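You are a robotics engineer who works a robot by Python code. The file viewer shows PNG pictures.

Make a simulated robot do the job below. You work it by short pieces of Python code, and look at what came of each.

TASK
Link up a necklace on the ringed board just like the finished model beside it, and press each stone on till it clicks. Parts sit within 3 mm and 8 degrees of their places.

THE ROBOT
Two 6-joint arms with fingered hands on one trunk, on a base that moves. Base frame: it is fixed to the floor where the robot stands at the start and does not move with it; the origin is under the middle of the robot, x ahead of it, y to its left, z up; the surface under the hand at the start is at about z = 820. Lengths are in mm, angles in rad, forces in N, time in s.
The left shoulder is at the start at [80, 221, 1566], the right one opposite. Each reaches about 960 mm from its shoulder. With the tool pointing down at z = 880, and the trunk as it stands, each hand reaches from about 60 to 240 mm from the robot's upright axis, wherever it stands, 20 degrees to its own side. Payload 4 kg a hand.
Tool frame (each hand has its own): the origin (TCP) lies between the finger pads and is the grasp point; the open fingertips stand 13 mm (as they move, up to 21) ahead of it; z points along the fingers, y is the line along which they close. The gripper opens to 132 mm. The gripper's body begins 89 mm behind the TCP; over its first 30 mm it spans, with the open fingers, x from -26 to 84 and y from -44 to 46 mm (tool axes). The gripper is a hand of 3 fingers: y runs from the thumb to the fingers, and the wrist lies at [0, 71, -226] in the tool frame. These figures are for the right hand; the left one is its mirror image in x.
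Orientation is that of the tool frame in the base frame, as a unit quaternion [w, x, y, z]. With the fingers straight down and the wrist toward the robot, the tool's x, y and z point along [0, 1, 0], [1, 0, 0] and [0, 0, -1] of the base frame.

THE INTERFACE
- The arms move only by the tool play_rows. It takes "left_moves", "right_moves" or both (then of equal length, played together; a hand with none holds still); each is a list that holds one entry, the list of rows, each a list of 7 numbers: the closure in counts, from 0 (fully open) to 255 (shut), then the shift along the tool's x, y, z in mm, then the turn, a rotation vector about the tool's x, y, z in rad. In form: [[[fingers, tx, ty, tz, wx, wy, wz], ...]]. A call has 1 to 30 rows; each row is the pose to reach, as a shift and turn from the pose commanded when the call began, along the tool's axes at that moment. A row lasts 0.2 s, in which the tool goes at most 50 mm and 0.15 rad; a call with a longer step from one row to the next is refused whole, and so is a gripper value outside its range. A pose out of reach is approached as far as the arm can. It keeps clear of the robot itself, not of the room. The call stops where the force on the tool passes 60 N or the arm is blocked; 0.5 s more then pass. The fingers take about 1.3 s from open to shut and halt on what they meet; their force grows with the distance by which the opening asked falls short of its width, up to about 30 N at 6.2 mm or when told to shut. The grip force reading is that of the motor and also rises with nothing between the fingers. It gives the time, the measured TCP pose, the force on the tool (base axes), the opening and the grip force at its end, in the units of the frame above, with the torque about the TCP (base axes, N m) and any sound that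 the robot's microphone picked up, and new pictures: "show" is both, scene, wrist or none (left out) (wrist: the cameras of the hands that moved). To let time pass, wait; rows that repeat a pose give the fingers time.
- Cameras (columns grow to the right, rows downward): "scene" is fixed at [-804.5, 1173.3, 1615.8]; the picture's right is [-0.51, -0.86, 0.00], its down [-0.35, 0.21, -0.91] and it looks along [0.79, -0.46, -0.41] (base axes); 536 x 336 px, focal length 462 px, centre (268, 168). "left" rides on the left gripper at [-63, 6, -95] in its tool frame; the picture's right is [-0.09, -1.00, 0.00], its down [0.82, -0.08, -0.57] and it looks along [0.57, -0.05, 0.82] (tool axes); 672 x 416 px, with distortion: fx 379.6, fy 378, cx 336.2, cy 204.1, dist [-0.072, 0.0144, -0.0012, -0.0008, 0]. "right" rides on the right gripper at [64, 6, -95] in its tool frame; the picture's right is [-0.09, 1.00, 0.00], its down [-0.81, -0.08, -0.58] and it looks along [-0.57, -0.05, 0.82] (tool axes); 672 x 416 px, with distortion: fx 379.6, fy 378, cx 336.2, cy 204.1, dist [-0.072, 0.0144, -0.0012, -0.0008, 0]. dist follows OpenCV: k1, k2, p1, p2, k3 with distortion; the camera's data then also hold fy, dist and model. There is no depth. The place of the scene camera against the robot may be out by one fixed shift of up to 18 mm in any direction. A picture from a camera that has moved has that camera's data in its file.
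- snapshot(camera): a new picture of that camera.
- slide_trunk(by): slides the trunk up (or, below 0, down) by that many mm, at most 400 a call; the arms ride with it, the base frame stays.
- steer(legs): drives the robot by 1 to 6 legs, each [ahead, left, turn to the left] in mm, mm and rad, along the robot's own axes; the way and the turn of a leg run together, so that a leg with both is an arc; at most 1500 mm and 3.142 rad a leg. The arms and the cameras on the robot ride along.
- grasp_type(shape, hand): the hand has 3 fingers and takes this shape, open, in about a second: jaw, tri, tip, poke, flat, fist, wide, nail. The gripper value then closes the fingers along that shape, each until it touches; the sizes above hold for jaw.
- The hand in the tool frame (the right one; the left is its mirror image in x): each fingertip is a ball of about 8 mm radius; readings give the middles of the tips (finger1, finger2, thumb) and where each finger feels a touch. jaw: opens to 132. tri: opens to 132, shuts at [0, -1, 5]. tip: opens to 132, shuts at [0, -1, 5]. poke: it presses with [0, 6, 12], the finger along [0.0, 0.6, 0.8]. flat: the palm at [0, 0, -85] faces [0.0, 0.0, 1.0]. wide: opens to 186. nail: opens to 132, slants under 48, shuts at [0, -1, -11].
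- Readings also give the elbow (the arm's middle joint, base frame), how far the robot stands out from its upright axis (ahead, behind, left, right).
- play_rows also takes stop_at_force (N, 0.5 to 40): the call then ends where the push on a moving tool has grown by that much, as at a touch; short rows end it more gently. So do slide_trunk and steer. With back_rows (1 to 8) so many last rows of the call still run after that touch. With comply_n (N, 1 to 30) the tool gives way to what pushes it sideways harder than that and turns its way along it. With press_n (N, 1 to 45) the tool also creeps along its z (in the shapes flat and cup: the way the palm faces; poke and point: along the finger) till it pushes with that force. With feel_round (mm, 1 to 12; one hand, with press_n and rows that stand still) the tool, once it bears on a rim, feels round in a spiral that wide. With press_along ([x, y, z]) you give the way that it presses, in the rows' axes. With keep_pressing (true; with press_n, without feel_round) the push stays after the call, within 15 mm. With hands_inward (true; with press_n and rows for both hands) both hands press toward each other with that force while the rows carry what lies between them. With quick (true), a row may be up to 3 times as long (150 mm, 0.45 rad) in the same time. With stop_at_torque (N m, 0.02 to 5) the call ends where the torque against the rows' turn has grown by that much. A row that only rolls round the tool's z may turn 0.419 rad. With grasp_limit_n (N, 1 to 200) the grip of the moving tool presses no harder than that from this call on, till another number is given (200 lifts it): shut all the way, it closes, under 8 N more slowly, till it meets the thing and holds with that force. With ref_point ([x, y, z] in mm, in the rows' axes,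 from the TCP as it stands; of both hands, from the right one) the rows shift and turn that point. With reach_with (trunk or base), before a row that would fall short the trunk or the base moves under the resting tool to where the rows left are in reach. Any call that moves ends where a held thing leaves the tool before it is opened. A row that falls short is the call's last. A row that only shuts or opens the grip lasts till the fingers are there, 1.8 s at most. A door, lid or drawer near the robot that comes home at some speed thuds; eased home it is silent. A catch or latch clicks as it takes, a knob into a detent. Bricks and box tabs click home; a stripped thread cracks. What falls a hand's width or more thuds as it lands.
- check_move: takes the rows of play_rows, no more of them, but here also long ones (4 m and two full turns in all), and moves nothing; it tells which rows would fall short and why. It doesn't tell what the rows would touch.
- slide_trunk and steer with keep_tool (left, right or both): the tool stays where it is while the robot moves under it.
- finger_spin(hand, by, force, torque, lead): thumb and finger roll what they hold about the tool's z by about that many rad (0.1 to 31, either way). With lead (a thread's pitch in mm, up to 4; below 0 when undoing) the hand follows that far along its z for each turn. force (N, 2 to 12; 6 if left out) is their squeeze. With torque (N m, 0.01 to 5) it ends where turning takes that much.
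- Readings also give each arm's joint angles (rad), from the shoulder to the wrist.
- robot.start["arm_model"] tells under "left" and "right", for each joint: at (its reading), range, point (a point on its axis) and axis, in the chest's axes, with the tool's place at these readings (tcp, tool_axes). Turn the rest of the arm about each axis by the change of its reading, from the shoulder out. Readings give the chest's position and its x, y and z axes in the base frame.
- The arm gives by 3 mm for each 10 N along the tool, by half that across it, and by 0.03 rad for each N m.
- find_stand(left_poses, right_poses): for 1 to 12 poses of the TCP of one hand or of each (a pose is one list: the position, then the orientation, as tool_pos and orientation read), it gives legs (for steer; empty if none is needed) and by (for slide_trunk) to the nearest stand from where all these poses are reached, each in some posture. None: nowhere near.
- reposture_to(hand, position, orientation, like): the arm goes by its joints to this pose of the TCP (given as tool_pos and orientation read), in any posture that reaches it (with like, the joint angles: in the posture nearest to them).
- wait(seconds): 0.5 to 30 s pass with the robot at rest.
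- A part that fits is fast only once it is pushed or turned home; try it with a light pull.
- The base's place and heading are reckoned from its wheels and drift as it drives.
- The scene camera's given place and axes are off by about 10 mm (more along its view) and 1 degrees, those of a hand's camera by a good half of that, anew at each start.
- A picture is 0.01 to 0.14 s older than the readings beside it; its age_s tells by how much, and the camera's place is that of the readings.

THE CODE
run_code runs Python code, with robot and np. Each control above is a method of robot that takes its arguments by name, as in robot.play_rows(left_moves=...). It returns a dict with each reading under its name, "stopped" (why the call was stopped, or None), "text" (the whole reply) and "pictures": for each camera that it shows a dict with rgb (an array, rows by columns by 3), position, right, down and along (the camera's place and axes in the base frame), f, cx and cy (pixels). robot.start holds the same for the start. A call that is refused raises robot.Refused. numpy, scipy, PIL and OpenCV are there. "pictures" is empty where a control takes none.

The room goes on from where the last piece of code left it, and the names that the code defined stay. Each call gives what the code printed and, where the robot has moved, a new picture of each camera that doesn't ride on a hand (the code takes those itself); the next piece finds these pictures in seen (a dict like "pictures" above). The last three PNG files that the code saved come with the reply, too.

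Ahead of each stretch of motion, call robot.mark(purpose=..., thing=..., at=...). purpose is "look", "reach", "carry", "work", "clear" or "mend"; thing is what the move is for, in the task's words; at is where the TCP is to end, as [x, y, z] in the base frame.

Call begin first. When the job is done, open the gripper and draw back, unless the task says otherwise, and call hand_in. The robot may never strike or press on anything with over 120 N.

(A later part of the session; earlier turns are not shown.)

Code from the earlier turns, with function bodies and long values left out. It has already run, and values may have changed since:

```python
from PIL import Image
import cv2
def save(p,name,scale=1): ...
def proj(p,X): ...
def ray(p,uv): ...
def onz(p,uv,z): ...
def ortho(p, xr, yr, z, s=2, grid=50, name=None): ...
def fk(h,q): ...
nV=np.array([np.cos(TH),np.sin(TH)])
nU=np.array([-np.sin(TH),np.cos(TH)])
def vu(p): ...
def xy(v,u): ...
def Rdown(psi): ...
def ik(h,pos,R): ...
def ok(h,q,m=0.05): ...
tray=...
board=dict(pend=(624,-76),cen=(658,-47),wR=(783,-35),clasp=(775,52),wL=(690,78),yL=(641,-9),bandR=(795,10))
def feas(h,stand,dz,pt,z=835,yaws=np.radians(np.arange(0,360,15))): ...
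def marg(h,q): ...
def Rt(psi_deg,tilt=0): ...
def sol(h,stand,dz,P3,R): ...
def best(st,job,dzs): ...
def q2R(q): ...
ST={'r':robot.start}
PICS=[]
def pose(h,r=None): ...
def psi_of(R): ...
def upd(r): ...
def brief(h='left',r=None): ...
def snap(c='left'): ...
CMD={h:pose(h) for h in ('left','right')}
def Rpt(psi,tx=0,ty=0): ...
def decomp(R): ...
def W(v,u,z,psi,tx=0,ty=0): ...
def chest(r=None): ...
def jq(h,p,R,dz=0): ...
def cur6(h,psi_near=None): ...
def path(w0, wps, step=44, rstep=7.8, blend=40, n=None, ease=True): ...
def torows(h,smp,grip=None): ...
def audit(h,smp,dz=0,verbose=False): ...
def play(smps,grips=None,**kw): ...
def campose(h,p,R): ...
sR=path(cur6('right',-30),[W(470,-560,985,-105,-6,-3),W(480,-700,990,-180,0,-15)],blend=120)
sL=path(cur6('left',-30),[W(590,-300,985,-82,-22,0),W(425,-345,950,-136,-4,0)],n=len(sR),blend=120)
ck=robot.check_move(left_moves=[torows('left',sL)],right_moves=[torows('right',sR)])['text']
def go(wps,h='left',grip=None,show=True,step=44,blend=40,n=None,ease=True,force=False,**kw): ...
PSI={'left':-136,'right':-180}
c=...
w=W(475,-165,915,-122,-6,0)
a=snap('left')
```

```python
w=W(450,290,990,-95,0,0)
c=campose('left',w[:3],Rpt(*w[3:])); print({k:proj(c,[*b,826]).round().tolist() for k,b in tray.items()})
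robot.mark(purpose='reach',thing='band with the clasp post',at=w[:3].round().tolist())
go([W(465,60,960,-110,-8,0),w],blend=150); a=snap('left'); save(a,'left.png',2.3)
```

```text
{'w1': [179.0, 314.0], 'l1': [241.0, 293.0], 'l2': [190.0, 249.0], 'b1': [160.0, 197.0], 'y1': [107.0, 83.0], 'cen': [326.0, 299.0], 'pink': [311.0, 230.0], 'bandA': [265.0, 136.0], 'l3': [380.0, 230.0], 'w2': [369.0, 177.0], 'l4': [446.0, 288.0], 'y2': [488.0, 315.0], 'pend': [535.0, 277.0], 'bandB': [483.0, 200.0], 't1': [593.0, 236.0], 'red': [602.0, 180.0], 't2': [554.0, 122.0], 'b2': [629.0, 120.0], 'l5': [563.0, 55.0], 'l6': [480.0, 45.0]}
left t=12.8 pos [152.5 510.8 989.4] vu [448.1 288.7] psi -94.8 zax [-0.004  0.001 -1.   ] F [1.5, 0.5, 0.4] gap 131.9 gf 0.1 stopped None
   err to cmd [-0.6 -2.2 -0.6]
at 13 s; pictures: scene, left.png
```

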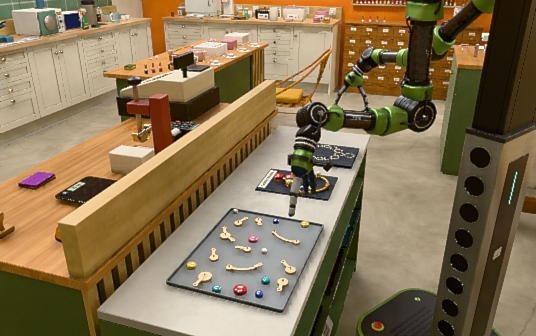

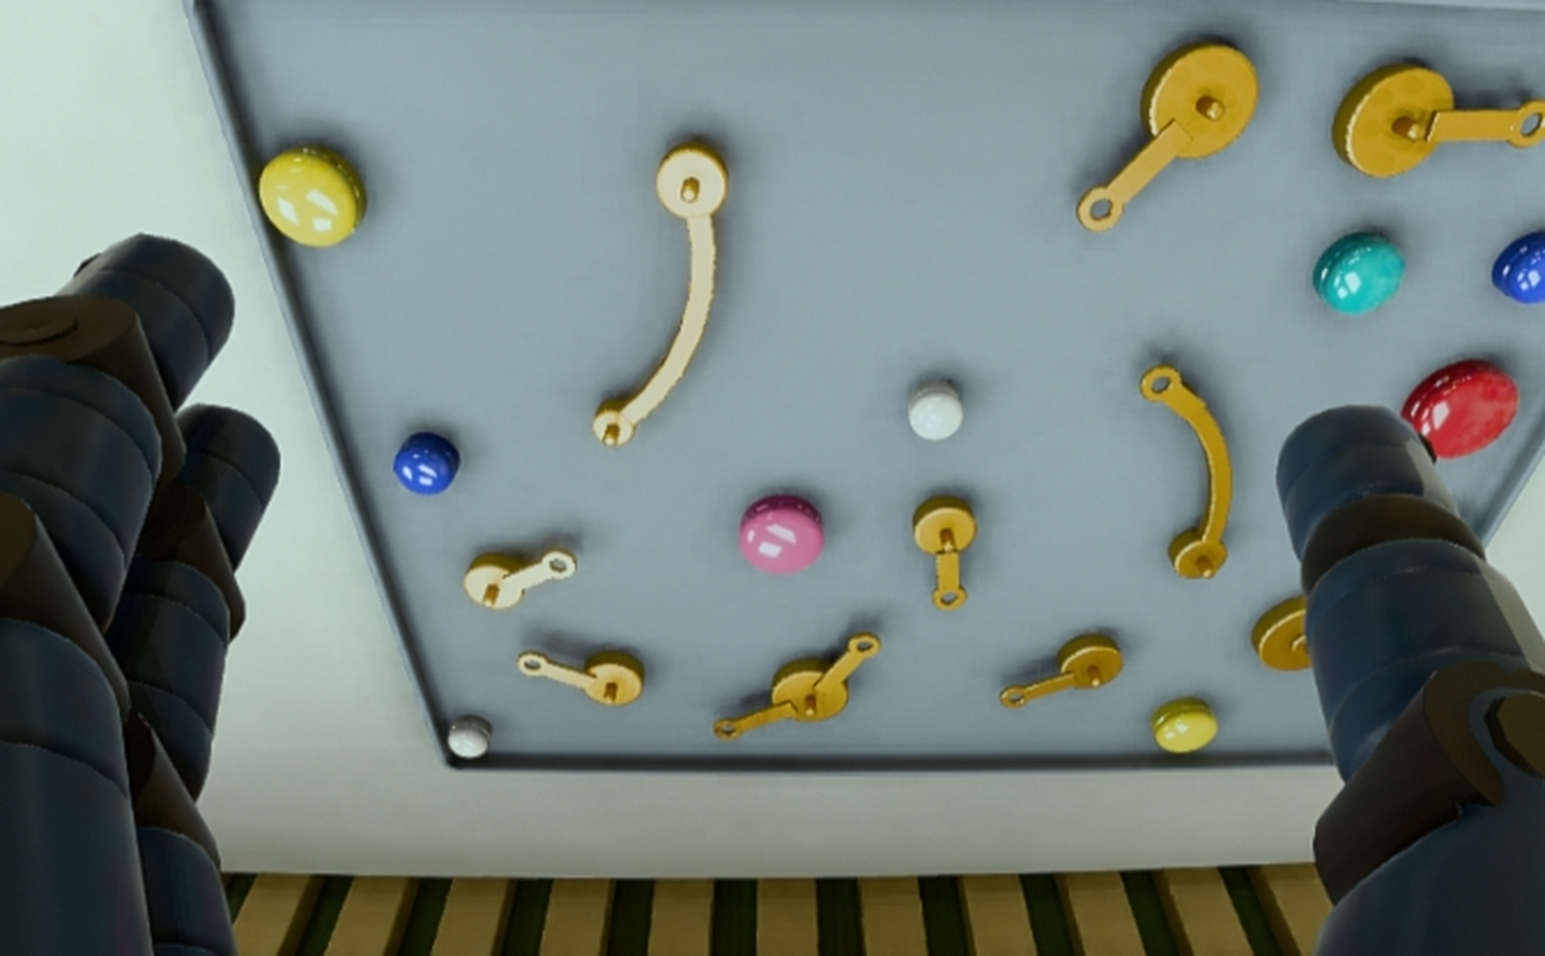

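```python
from scipy.optimize import least_squares
from scipy import ndimage as ndi
def crop(p,box,s,name,pts=None):
    im=Image.fromarray(p['rgb']).crop(box).resize((int((box[2]-box[0])*s),int((box[3]-box[1])*s)),Image.BICUBIC); im=np.array(im)
    if pts is not None:
        for q in np.reshape(pts,(-1,2)): cv2.circle(im,(int(round((q[0]+0.5-box[0])*s-0.5)),int(round((q[1]+0.5-box[1])*s-0.5))),1,(255,0,0),-1)
    if name: Image.fromarray(im).save(name)
    return im
def samp(img,uv): return ndi.map_coordinates(img,[uv[...,1],uv[...,0]],order=1,mode='constant',cval=0)
def ringfit(p,c0,r0,z,search=6):
    g=p['rgb'].astype(float).mean(2); an=np.linspace(0,2*np.pi,72,endpoint=False); U=np.stack([np.cos(an),np.sin(an),0*an],1)
    best=None
    ds=np.arange(-search,search+.1,0.75); D=np.stack(np.meshgrid(ds,ds),-1).reshape(-1,2)
    sc=[]
    for rr in (r0-.7,r0,r0+.7):
        X=np.c_[D+c0,np.full(len(D),z)][:,None]+U*rr; s=np.minimum(samp(g,proj(p,X)),230).mean(1); sc.append((s.max(),rr,D[s.argmax()]))
    _,r,d=max(sc,key=lambda t:t[0]); c=np.array(c0)+d
    for it in range(3):
        rs=np.arange(-2.5,2.51,0.1); X=np.r_[c,z]+U[:,None]*(r+rs)[None,:,None]; v=samp(g,proj(p,X))
        lo=np.percentile(v,15); hi=np.percentile(v.max(1),50); w=np.clip(v-(lo+hi)/2,0,None)
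        good=(w.sum(1)>0)&(v[:,0]<(lo+hi)/2+10)&(v[:,-1]<(lo+hi)/2+10)
        if good.sum()<20: return None
        rr=r+(w[good]*rs).sum(1)/w[good].sum(1); Q=c+U[good,:2]*rr[:,None]
        f=least_squares(lambda x:np.linalg.norm(Q-x[:2],axis=1)-x[2],[*c,r],loss='soft_l1',f_scale=0.15); c=f.x[:2]; r=f.x[2]
    return c,r,np.std(f.fun),good.sum(),proj(p,np.c_[Q,np.full(len(Q),z)])
RN=['pend','cen','yL','tL','bL','wL','yR','tR','bR','wR','clasp']
RR=dict(pend=22,cen=19.5,yL=17.8,tL=16,bL=14.3,wL=13,yR=17.8,tR=16,bR=14.3,wR=13,clasp=9.5)
pl=dict(pend=(460,391),cen=(558,473),yL=(661,438),tL=(773,448),bL=(854,492),wL=(892,547),yR=(508,540),tR=(515,605),bR=(556,654),wR=(613,686),clasp=(811,683))
pr=dict(pend=(780,478),cen=(698,484),yL=(684,523),tL=(644,548),bL=(593,559),wL=(543,560),yR=(672,442),tR=(612,413),bR=(540,405),wR=(477,415),clasp=(426,503))
for i,pp in ((5,pl),(6,pr)):
    for k in RN:
        c0=onz(PICS[i],np.array(pp[k])/2,832)[0,:2]; f=ringfit(PICS[i],c0,RR[k],832,2)
        print(i,k,None if f is None else (vu(f[0]).round(1),round(f[1],2),round(f[2],2),f[3]))
crop(PICS[8],(200,50,400,320),5,'c1.png'); crop(PICS[8],(440,0,672,150),6,'c2.png'); crop(PICS[7],(280,0,672,250),4,'c3.png')
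```

```text
5 pend (array([ 432.8, -461.4]), np.float64(22.36), np.float64(0.12), np.int64(72))
5 cen (array([ 479.7, -460.4]), np.float64(19.63), np.float64(0.11), np.int64(72))
5 yL (array([ 490.6, -419.1]), np.float64(17.89), np.float64(0.08), np.int64(72))
5 tL (array([ 518.1, -390.7]), np.float64(16.07), np.float64(0.11), np.int64(72))
5 bL (array([ 552.4, -379.2]), np.float64(14.23), np.float64(0.15), np.int64(72))
5 wL (array([ 585. , -382.9]), np.float64(12.71), np.float64(0.11), np.int64(72))
5 yR (array([ 491.6, -501. ]), np.float64(17.79), np.float64(0.12), np.int64(72))
5 tR (array([ 519.6, -527.9]), np.float64(15.93), np.float64(0.13), np.int64(72))
5 bR (array([ 553.9, -537.7]), np.float64(14.13), np.float64(0.17), np.int64(72))
5 wR (array([ 586.3, -532.5]), np.float64(12.64), np.float64(0.15), np.int64(72))
5 clasp (array([ 638. , -456.5]), np.float64(9.51), np.float64(0.13), np.int64(72))
6 pend (array([ 436.3, -443.5]), np.float64(21.35), np.float64(0.18), np.int64(72))
6 cen (array([ 481.1, -443.5]), np.float64(18.78), np.float64(0.15), np.int64(65))
6 yL (array([ 491.9, -403.9]), np.float64(17.04), np.float64(0.22), np.int64(69))
6 tL (array([ 518.6, -377.3]), np.float64(15.26), np.float64(0.21), np.int64(67))
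6 bL (array([ 551.7, -366.7]), np.float64(13.56), np.float64(0.22), np.int64(68))
6 wL (array([ 582.9, -370.9]), np.float64(12.15), np.float64(0.18), np.int64(66))
6 yR (array([ 491.9, -482.7]), np.float64(17.1), np.float64(0.16), np.int64(68))
6 tR (array([ 518.7, -509.2]), np.float64(15.31), np.float64(0.1), np.int64(72))
6 bR (array([ 551.5, -519.4]), np.float64(13.59), np.float64(0.09), np.int64(72))
6 wR (array([ 582.8, -515.2]), np.float64(12.24), np.float64(0.09), np.int64(72))
6 clasp (array([ 633.5, -443.1]), np.float64(9.1), np.float64(0.15), np.int64(72))
at 13 s; pictures: c1.png, c2.png, c3.png
```

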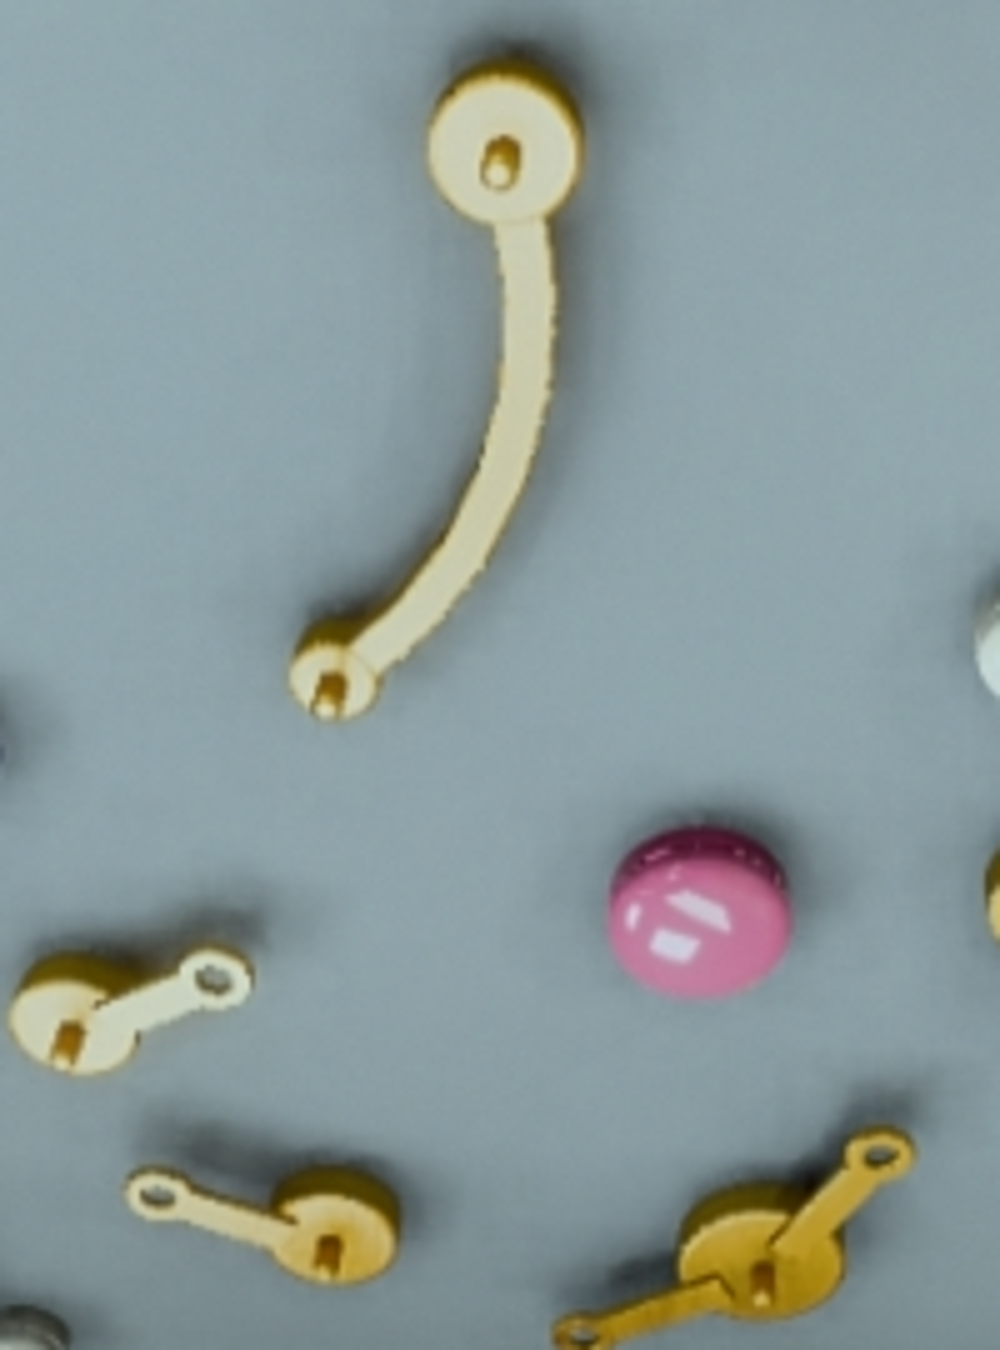

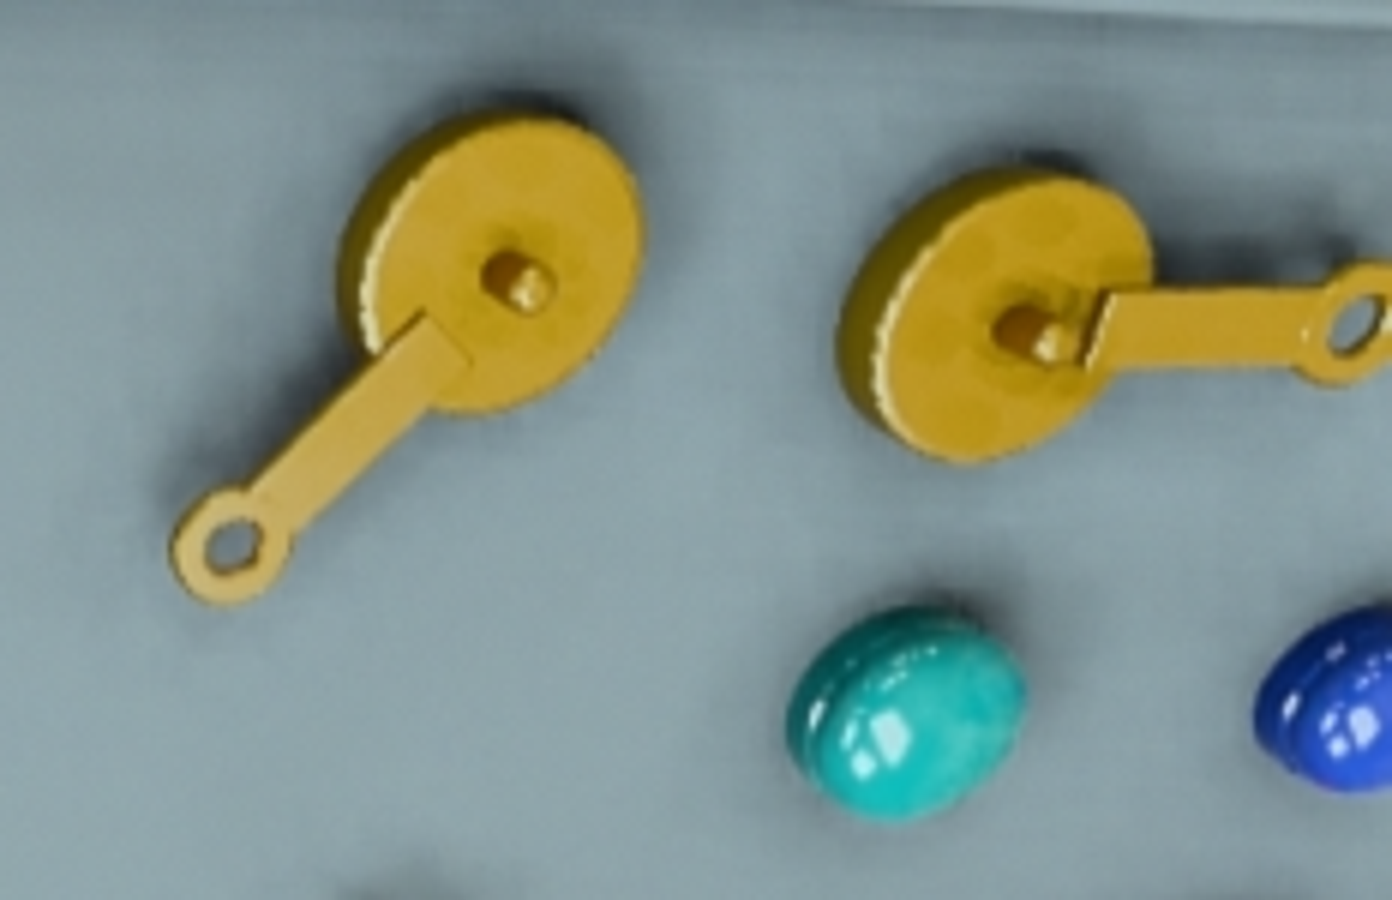

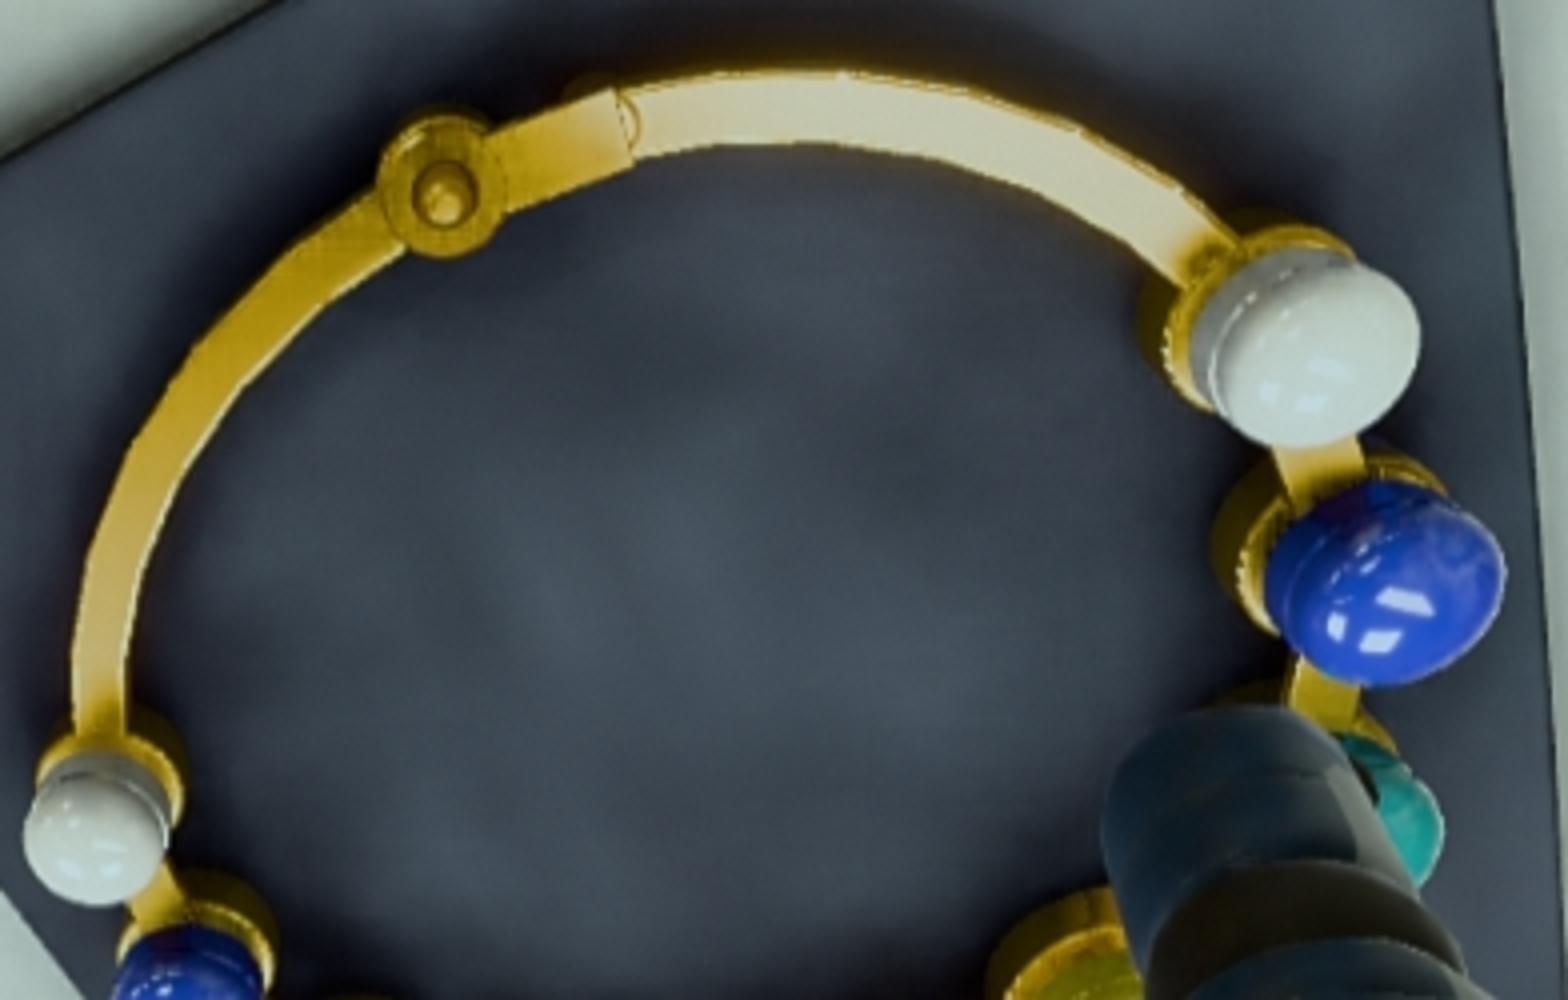

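```python
for i in (1,3,5,7,8):
    p=PICS[i]; print(i,(p['tR'].T@(p['position']-p['tp'])).round(2),(p['tR'].T@p['along']).round(4),(p['tR'].T@p['right']).round(4))
p=PICS[8]
px=dict(bandA=[(692,182),(613,424)],bandB=[(1201,556),(1160,383)],l1=[(612,682),(533,663)],l2=[(493,584),(557,565)],l3=[(945,529),(948,597)],l4=[(1092,664),(1016,697)],
 l5=[(1401,122),(1533,124)],l6=[(1205,103),(1100,208)],cenA=[(811,694),(727,728)],cenB=[(811,694),(864,646)])
PART={}
for k,(a,b) in px.items():
    A=vu(onz(p,np.array(a)/2.3-0.28,832)[0]); B=vu(onz(p,np.array(b)/2.3-0.28,832 if k=='bandA' else 834)[0]); d=B-A
    PART[k]=(A,B); print(k,A.round(1),B.round(1),'L %.1f dir %.1f'%(np.linalg.norm(d),np.degrees(np.arctan2(d[1],d[0]))))
RING={k:vu(ringfit(PICS[5],onz(PICS[5],np.array(pl[k])/2,832)[0,:2],RR[k],832,2)[0]) for k in RN}
for a,b in [('wL','clasp'),('wR','clasp'),('bL','wL'),('bR','wR'),('tL','bL'),('tR','bR'),('yL','tL'),('yR','tR'),('cen','yL'),('cen','yR'),('pend','cen')]:
    d=RING[b]-RING[a]; print(a,b,'L %.1f dir %.1f'%(np.linalg.norm(d),np.degrees(np.arctan2(d[1],d[0]))))
def orthoT(p,vr,ur,z,s=2,grid=50,name=None,marks=None):
    vs=vr[1]-np.arange(int((vr[1]-vr[0])*s))/s; us=ur[1]-np.arange(int((ur[1]-ur[0])*s))/s
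    U,V=np.meshgrid(us,vs); XY=V[...,None]*nV+U[...,None]*nU
    uv=proj(p,np.concatenate([XY,np.full(U.shape+(1,),z)],-1)).astype(np.float32)
    im=np.ascontiguousarray(cv2.remap(p['rgb'],uv[...,0],uv[...,1],cv2.INTER_CUBIC))
    if grid:
        for x in np.arange(np.ceil(vr[0]/grid)*grid,vr[1],grid):
            r=int(round((vr[1]-x)*s)); cv2.putText(im,str(int(x)),(4,r+4),0,0.45,(255,0,0),1)
            for y in np.arange(np.ceil(ur[0]/grid)*grid,ur[1],grid):
                cv2.drawMarker(im,(int(round((ur[1]-y)*s)),r),(0,255,255),cv2.MARKER_CROSS,5,1)
        for y in np.arange(np.ceil(ur[0]/grid)*grid,ur[1],grid): cv2.putText(im,str(int(y)),(int(round((ur[1]-y)*s))-14,14),0,0.45,(255,0,0),1)
    for m in marks or []:
        cv2.circle(im,(int(round((ur[1]-m[1])*s*16)),int(round((vr[1]-m[0])*s*16))),int((m[2] if len(m)>2 else 0.3)*s*16),(255,0,0),1,cv2.LINE_AA,4)
    if name: Image.fromarray(im).save(name)
    return im
_=orthoT(p,(400,780),(80,580),832,3,50,'o.png')
```

```text
1 [-63.37   6.   -94.66] [ 0.5718 -0.0539  0.8187] [-9.350e-02 -9.956e-01 -3.000e-04]
3 [-64.87   4.19 -94.27] [ 0.5723 -0.053   0.8183] [-9.180e-02 -9.958e-01 -2.000e-04]
5 [-64.25   6.08 -94.11] [ 0.5755 -0.0526  0.8161] [-0.0949 -0.9955  0.0028]
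7 [-64.37   6.54 -96.56] [ 0.5708 -0.0504  0.8196] [-0.0896 -0.996   0.0012]
8 [-64.48   6.   -95.91] [ 0.5745 -0.0554  0.8166] [-0.0929 -0.9957 -0.0022]
bandA [459.5 266.2] [542.6 235.5] L 88.6 dir -20.3
bandB [602.3 458. ] [524.  419.7] L 87.1 dir -153.9
l1 [674.2 221.9] [660.4 190.3] L 34.5 dir -113.5
l2 [617.3 180.7] [605.3 208.1] L 29.9 dir 113.6
l3 [588.5 355.1] [621.6 360.1] L 33.4 dir 8.6
l4 [663.3 428.3] [682.  397.9] L 35.6 dir -58.5
l5 [437.9 470.8] [436.4 510.1] L 39.4 dir 92.1
l6 [434.8 410.8] [465.  386.2] L 39.0 dir -39.2
cenA [681.6 308. ] [702.4 270.9] L 42.5 dir -60.6
cenB [681.6 308. ] [649.3 328.7] L 38.4 dir 147.3
wL clasp L 90.8 dir -54.2
wR clasp L 91.9 dir 55.7
bL wL L 32.8 dir -6.5
bR wR L 32.8 dir 9.2
tL bL L 36.2 dir 18.6
tR bR L 35.7 dir -16.0
yL tL L 39.5 dir 45.8
yR tR L 38.9 dir -43.8
cen yL L 42.7 dir 75.3
cen yR L 42.3 dir -73.8
pend cen L 46.9 dir 1.3
at 13 s; pictures: o.png
```

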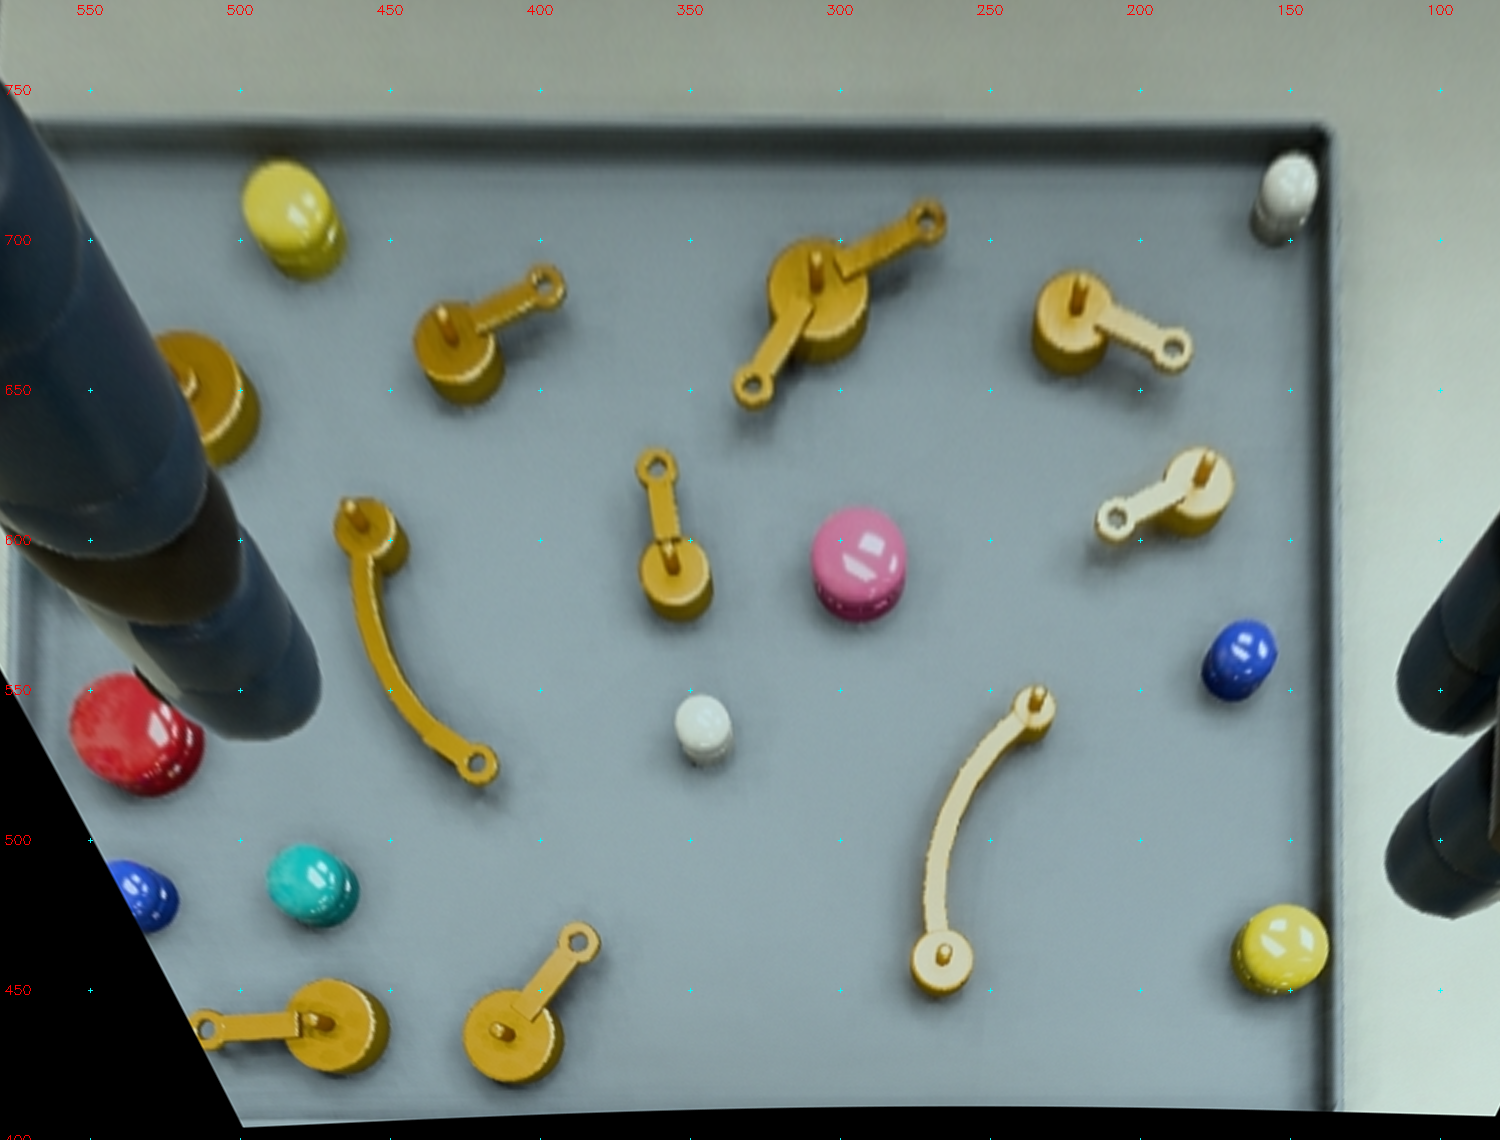

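```python
for i in (5,7,8):
    p=PICS[i]; cp,cR=p['cmd']; print(i,(cR.T@(p['position']-cp)).round(2),(cR.T@p['along']).round(4),(cR.T@p['right']).round(4), (p['tp']-cp).round(1))
jobs=dict(bandA=((498,262),-20,(612,-405),-54,0),bandB=((562,453),-154,(612,-510),55,0),
 l2L=((617,181),114,RING['bL'],-7,35),l2R=((617,181),114,RING['bR'],9,35),l3L=((588,355),8.6,RING['bL'],-7,35),l3R=((588,355),8.6,RING['bR'],9,35),
 l1L=((674,222),-113.5,RING['tL'],18,35),l1R=((674,222),-113.5,RING['tR'],-16,35),l4L=((663,428),-58.5,RING['tL'],18,35),l4R=((663,428),-58.5,RING['tR'],-16,35),
 l5L=((438,471),92,RING['yL'],46,35),l5R=((438,471),92,RING['yR'],-44,35),l6L=((435,411),-39,RING['yL'],46,35),l6R=((435,411),-39,RING['yR'],-44,35),
 cen=((682,308),-46.5,RING['cen'],91,20),pend=((652,520),79,RING['pend'],1,35))
DZ=[20,-20,-60,-100,-140,-180,-220,-260]
def mq(v,z,psi,dz,tx=0,ty=0):
    q=jq('left',np.array([*xy(*v),z]),Rpt(psi,tx,ty),dz); return (-9,0) if q is None else (marg('left',q),q[6])
print('dz',DZ)
for k,(a,da,b,db,tol) in jobs.items():
    for side in (90,-90):
        for off in ([0] if tol==0 else [-20,0,20]):
            A=[min(mq(a,z,da+side+off,dz) for z in (826,870)) for dz in DZ]; B=[min(mq(b,z,db+side+off,dz) for z in (835,880)) for dz in DZ]
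            f=lambda L:''.join('#' if m>0.08 else '+' if m>0.02 else '.' for m,_ in L)
            if '#' in f(A)+'' or '+' in f(A):
                if '#' in f(B) or '+' in f(B): print('%6s %4d %4d  pick %s J7 %5.2f | place %s J7 %5.2f'%(k,side,off,f(A),max(A)[1],f(B),max(B)[1]))
```

```text
5 [-63.81   8.5  -93.74] [ 0.573  -0.059   0.8175] [-0.0953 -0.9954 -0.005 ] [-0.  -1.7 -0.4]
7 [-65.22   8.08 -95.28] [ 0.5711 -0.0515  0.8193] [-0.088  -0.9961 -0.0011] [-0.6 -1.6 -1.1]
8 [-65.89   7.94 -95.5 ] [ 0.5717 -0.0595  0.8183] [-0.0957 -0.9954 -0.0056] [-0.6 -2.2 -0.6]
dz [20, -20, -60, -100, -140, -180, -220, -260]
 bandA   90    0  pick #....... J7  0.46 | place ....###+ J7  1.42
 bandA  -90    0  pick ######## J7 -2.30 | place ...##### J7 -1.60
 bandB   90    0  pick ..###### J7 -1.84 | place ....#### J7 -2.76
   l2L   90  -20  pick ######## J7  2.63 | place .####### J7  1.77
   l2L   90   20  pick ######## J7 -2.43 | place ######## J7  2.52
   l2R   90  -20  pick ######## J7  2.63 | place ....#### J7  2.26
   l3L   90    0  pick ...#.... J7  0.97 | place +####### J7  2.16
   l3L   90   20  pick ..###+.. J7  1.28 | place ######## J7  2.52
   l3L  -90  -20  pick ######## J7 -2.35 | place ..+#+... J7 -1.16
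   l3L  -90    0  pick .####### J7 -2.08 | place ...+.... J7 -0.84
   l3R   90    0  pick ...#.... J7  0.97 | place ....#### J7  2.60
   l1L   90  -20  pick ..+#+... J7 -1.12 | place ######## J7  2.31
   l1L   90    0  pick ...+.... J7 -0.80 | place ######## J7  2.62
   l1R   90  -20  pick ..+#+... J7 -1.12 | place ....#### J7  1.91
   l1R   90    0  pick ...+.... J7 -0.80 | place ...##### J7  2.24
   l1R  -90  -20  pick .####### J7  1.79 | place .......+ J7 -1.25
   l4R  -90  -20  pick ...##### J7  2.49 | place .......+ J7 -1.25
   l5L   90  -20  pick .+++++++ J7  1.43 | place ###+++.. J7  2.86
   l5L   90    0  pick .####### J7  1.74 | place ######++ J7 -2.80
   l5L   90   20  pick ######## J7  2.10 | place ######## J7 -2.48
   l5R   90  -20  pick .+++++++ J7  1.43 | place ....#### J7  1.49
   l5R   90    0  pick .####### J7  1.74 | place ...##### J7  1.86
   l5R   90   20  pick ######## J7  2.10 | place ..###### J7  2.10
   l5R  -90  -20  pick ..####.. J7 -1.32 | place ....#### J7 -1.52
   l5R  -90    0  pick ...#.... J7 -1.01 | place ....+#+. J7 -1.30
   l6R  -90  -20  pick ######## J7  2.30 | place ....#### J7 -1.52
   l6R  -90    0  pick ##++++.. J7  2.88 | place ....+#+. J7 -1.30
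   l6R  -90   20  pick #######+ J7 -2.74 | place .....+.. J7 -0.96
   cen  -90    0  pick .####### J7 -2.80 | place ...++... J7  1.06
   cen  -90   20  pick .####### J7 -2.43 | place ...###+. J7  1.38
  pend   90    0  pick ......## J7  1.93 | place ######## J7  2.55
  pend   90   20  pick .....### J7  2.31 | place ++...... J7  2.95
at 13 s; pictures: none, as the robot has not moved
```

```python
def cnt(gap): return 255*(1-gap/132)
w=W(496,264,1010,-109)
robot.mark(purpose='reach',thing='band with the clasp post',at=[*w[:2].round(),870])
go(w,grip=cnt(44),n=5); print(ST['r']['left_fingertips'])
a=snap('left')
def trunk(by,keep='right'):
    r=upd(robot.slide_trunk(by=by,keep_tool=keep) if keep else robot.slide_trunk(by=by))
    for h in ('left','right'):
        if keep not in (h,'both'): CMD[h]=(CMD[h][0]+[0,0,by],CMD[h][1])
    print('trunk',r['trunk travel left (down, up)'],r['chest position'],r['stopped']); brief('left'); brief('right'); return r
r=trunk(-140); print(r['left_fingertips'],CMD['left'][0],CMD['right'][0])
b=snap('left'); save(a,'a.png',1.5); save(b,'left.png',2.3)
```

```text
left t=14.4 pos [ 205.2  520.8 1008.1] vu [494.7 262. ] psi -108.6 zax [-0.003  0.006 -1.   ] F [-0.4, -0.1, -0.6] gap 52.3 gf 12.3 stopped None
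   err to cmd [ 0.3 -2.4 -1.9]
[[-12.5, 34.0, 4.9], [12.4, 34.5, 5.4], [0.3, -33.5, 3.8]]
trunk [-679.0, 161.0] [97.5, -89.3, 1425.3] None
left t=17.1 pos [205.6 521.1 869.6] vu [495.2 262. ] psi -109.3 zax [-0.003  0.004 -1.   ] F [-0.1, -0.8, -0.2] gap 43.2 gf 0.1 stopped None
right t=17.1 pos [ 819.3 -220.5  991.6] vu [ 478.7 -700.5] psi -179.8 zax [-0.17   0.196 -0.966] F [-0.5, 0.0, 0.0] gap 132.0 gf 0.1 stopped None
[[-12.1, 29.9, 4.8], [12.1, 30.0, 4.7], [0.6, -32.1, 4.0]] [204.90720477 523.18738271 870.        ] [ 819.94482404 -219.29542981  990.        ]
at 17 s; pictures: scene, a.png, left.png
```

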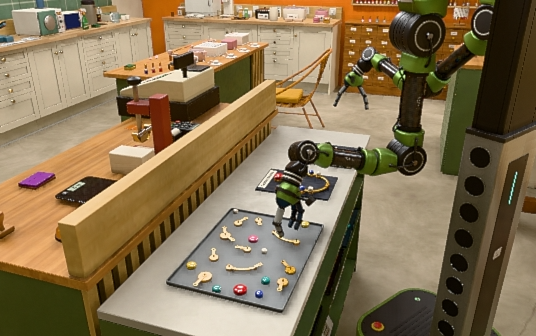

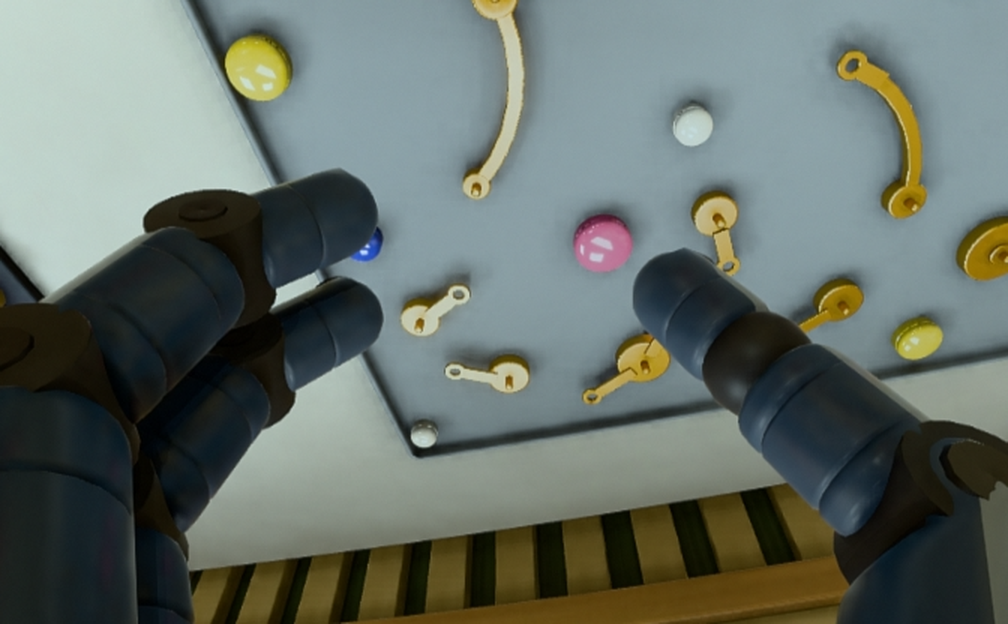

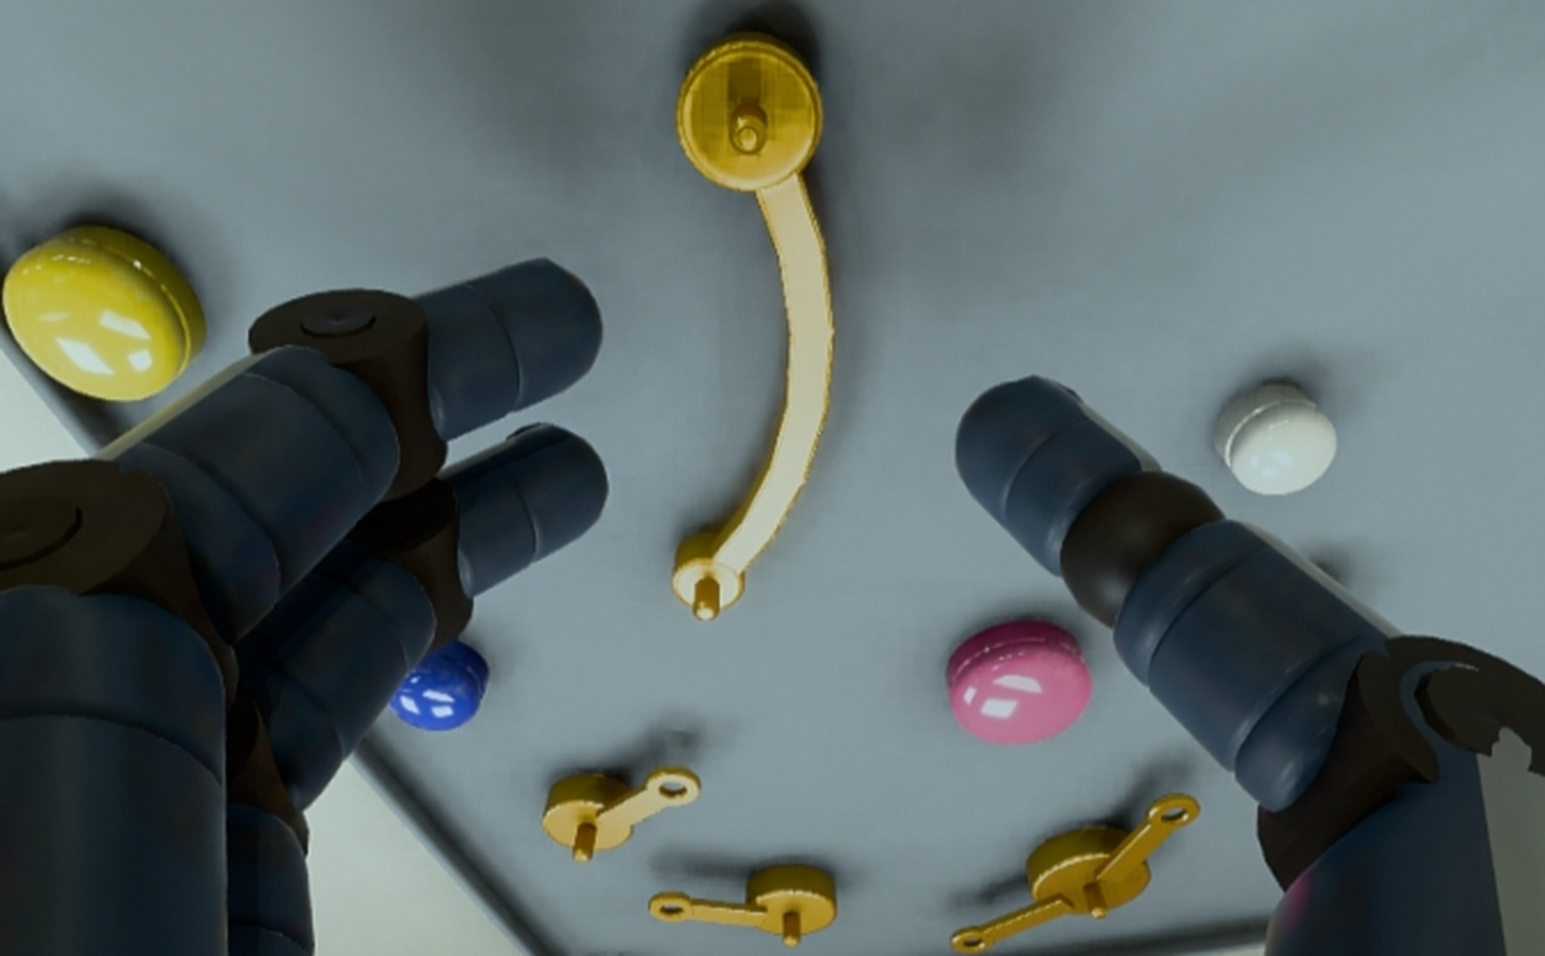

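```python
def gold(p):
    if 'gold' not in p:
        f=p['rgb'].astype(float); p['gold']=((f[...,0]+f[...,1])/2-f[...,2])
    return p['gold']
def hole(p,uv,rad):
    # centroid of the non-gold spot near uv
    g=gold(p); uv=np.array(uv,float)
    for it in range(4):
        ys,xs=np.mgrid[-rad:rad+.01:.25,-rad:rad+.01:.25]; q=np.stack([xs,ys],-1)+uv; v=samp(g,q)
        ins=xs**2+ys**2<=rad*rad; lo=v[ins&(xs**2+ys**2<(rad*.6)**2)].min(); hi=np.percentile(v[ins],80)
        th=lo+(hi-lo)*0.45; m=(v<th)&ins; lab,n=ndi.label(m)
        vv=np.where(ins&(xs**2+ys**2<(rad*.6)**2),v,1e9); k=lab.flat[vv.argmin()]; w=(lab==k)*(th-v)
        uv=(q*w[...,None]).sum((0,1))/w.sum()
    return uv
OBS=[]  # (pic id, name, uv, sigma)
man={8:(2.3,dict(eB=(1160,383),e1=(533,663),e2=(557,565),e3=(948,597),e4=(1016,697),e6=(1100,208),ecA=(727,728),ecB=(864,646))),
     9:(1.5,dict(eB=(852,65),e1=(455,371),e2=(458,294),e3=(728,265),ecA=(591,396))),
     10:(2.3,dict(e1=(670,907),e2=(674,786),ecA=(972,938),ecB=(1173,811)))}
tiles=[]
for i,(s,d) in man.items():
    for k,uv in d.items():
        p=PICS[i]; u0=(np.array(uv)+.5)/s-.5; u=hole(p,u0,5 if i!=10 else 7); OBS.append((i,k,u,0.3))
        b=(int(u[0])-15,int(u[1])-15,int(u[0])+15,int(u[1])+15); tiles.append(crop(p,b,6,None,u))
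while len(tiles)%6: tiles.append(tiles[0]*0)
Image.fromarray(np.vstack([np.hstack(tiles[i:i+6]) for i in range(0,len(tiles),6)])).save('t.png')
for i in (5,6,7):
    for k in RN:
        if i==7 and k not in ('bL','wL','clasp'): continue
        p=PICS[i]
        u0=np.array({5:pl,6:pr}[i][k])/2 if i!=7 else np.array(dict(bL=(315,710),wL=(370,770),clasp=(333,875))[k])/2.3
        f=ringfit(p,onz(p,u0,832)[0,:2],RR[k]*(0.96 if i==6 else 1),832,3)
        if f: OBS.append((i,k,proj(p,[*f[0],832]),0.2)); 
        if i==7: print(k,vu(f[0]),f[1:4])
```

```text
bL [ 551.45522654 -396.59234456] (np.float64(14.381726000836935), np.float64(0.14271183199303672), np.int64(72))
wL [ 584.43274533 -399.8044998 ] (np.float64(12.77238794310039), np.float64(0.1685623919371509), np.int64(72))
clasp [ 637.89702982 -472.96858208] (np.float64(9.56559893256796), np.float64(0.28003455176440173), np.int64(72))
at 17 s; pictures: t.png
```

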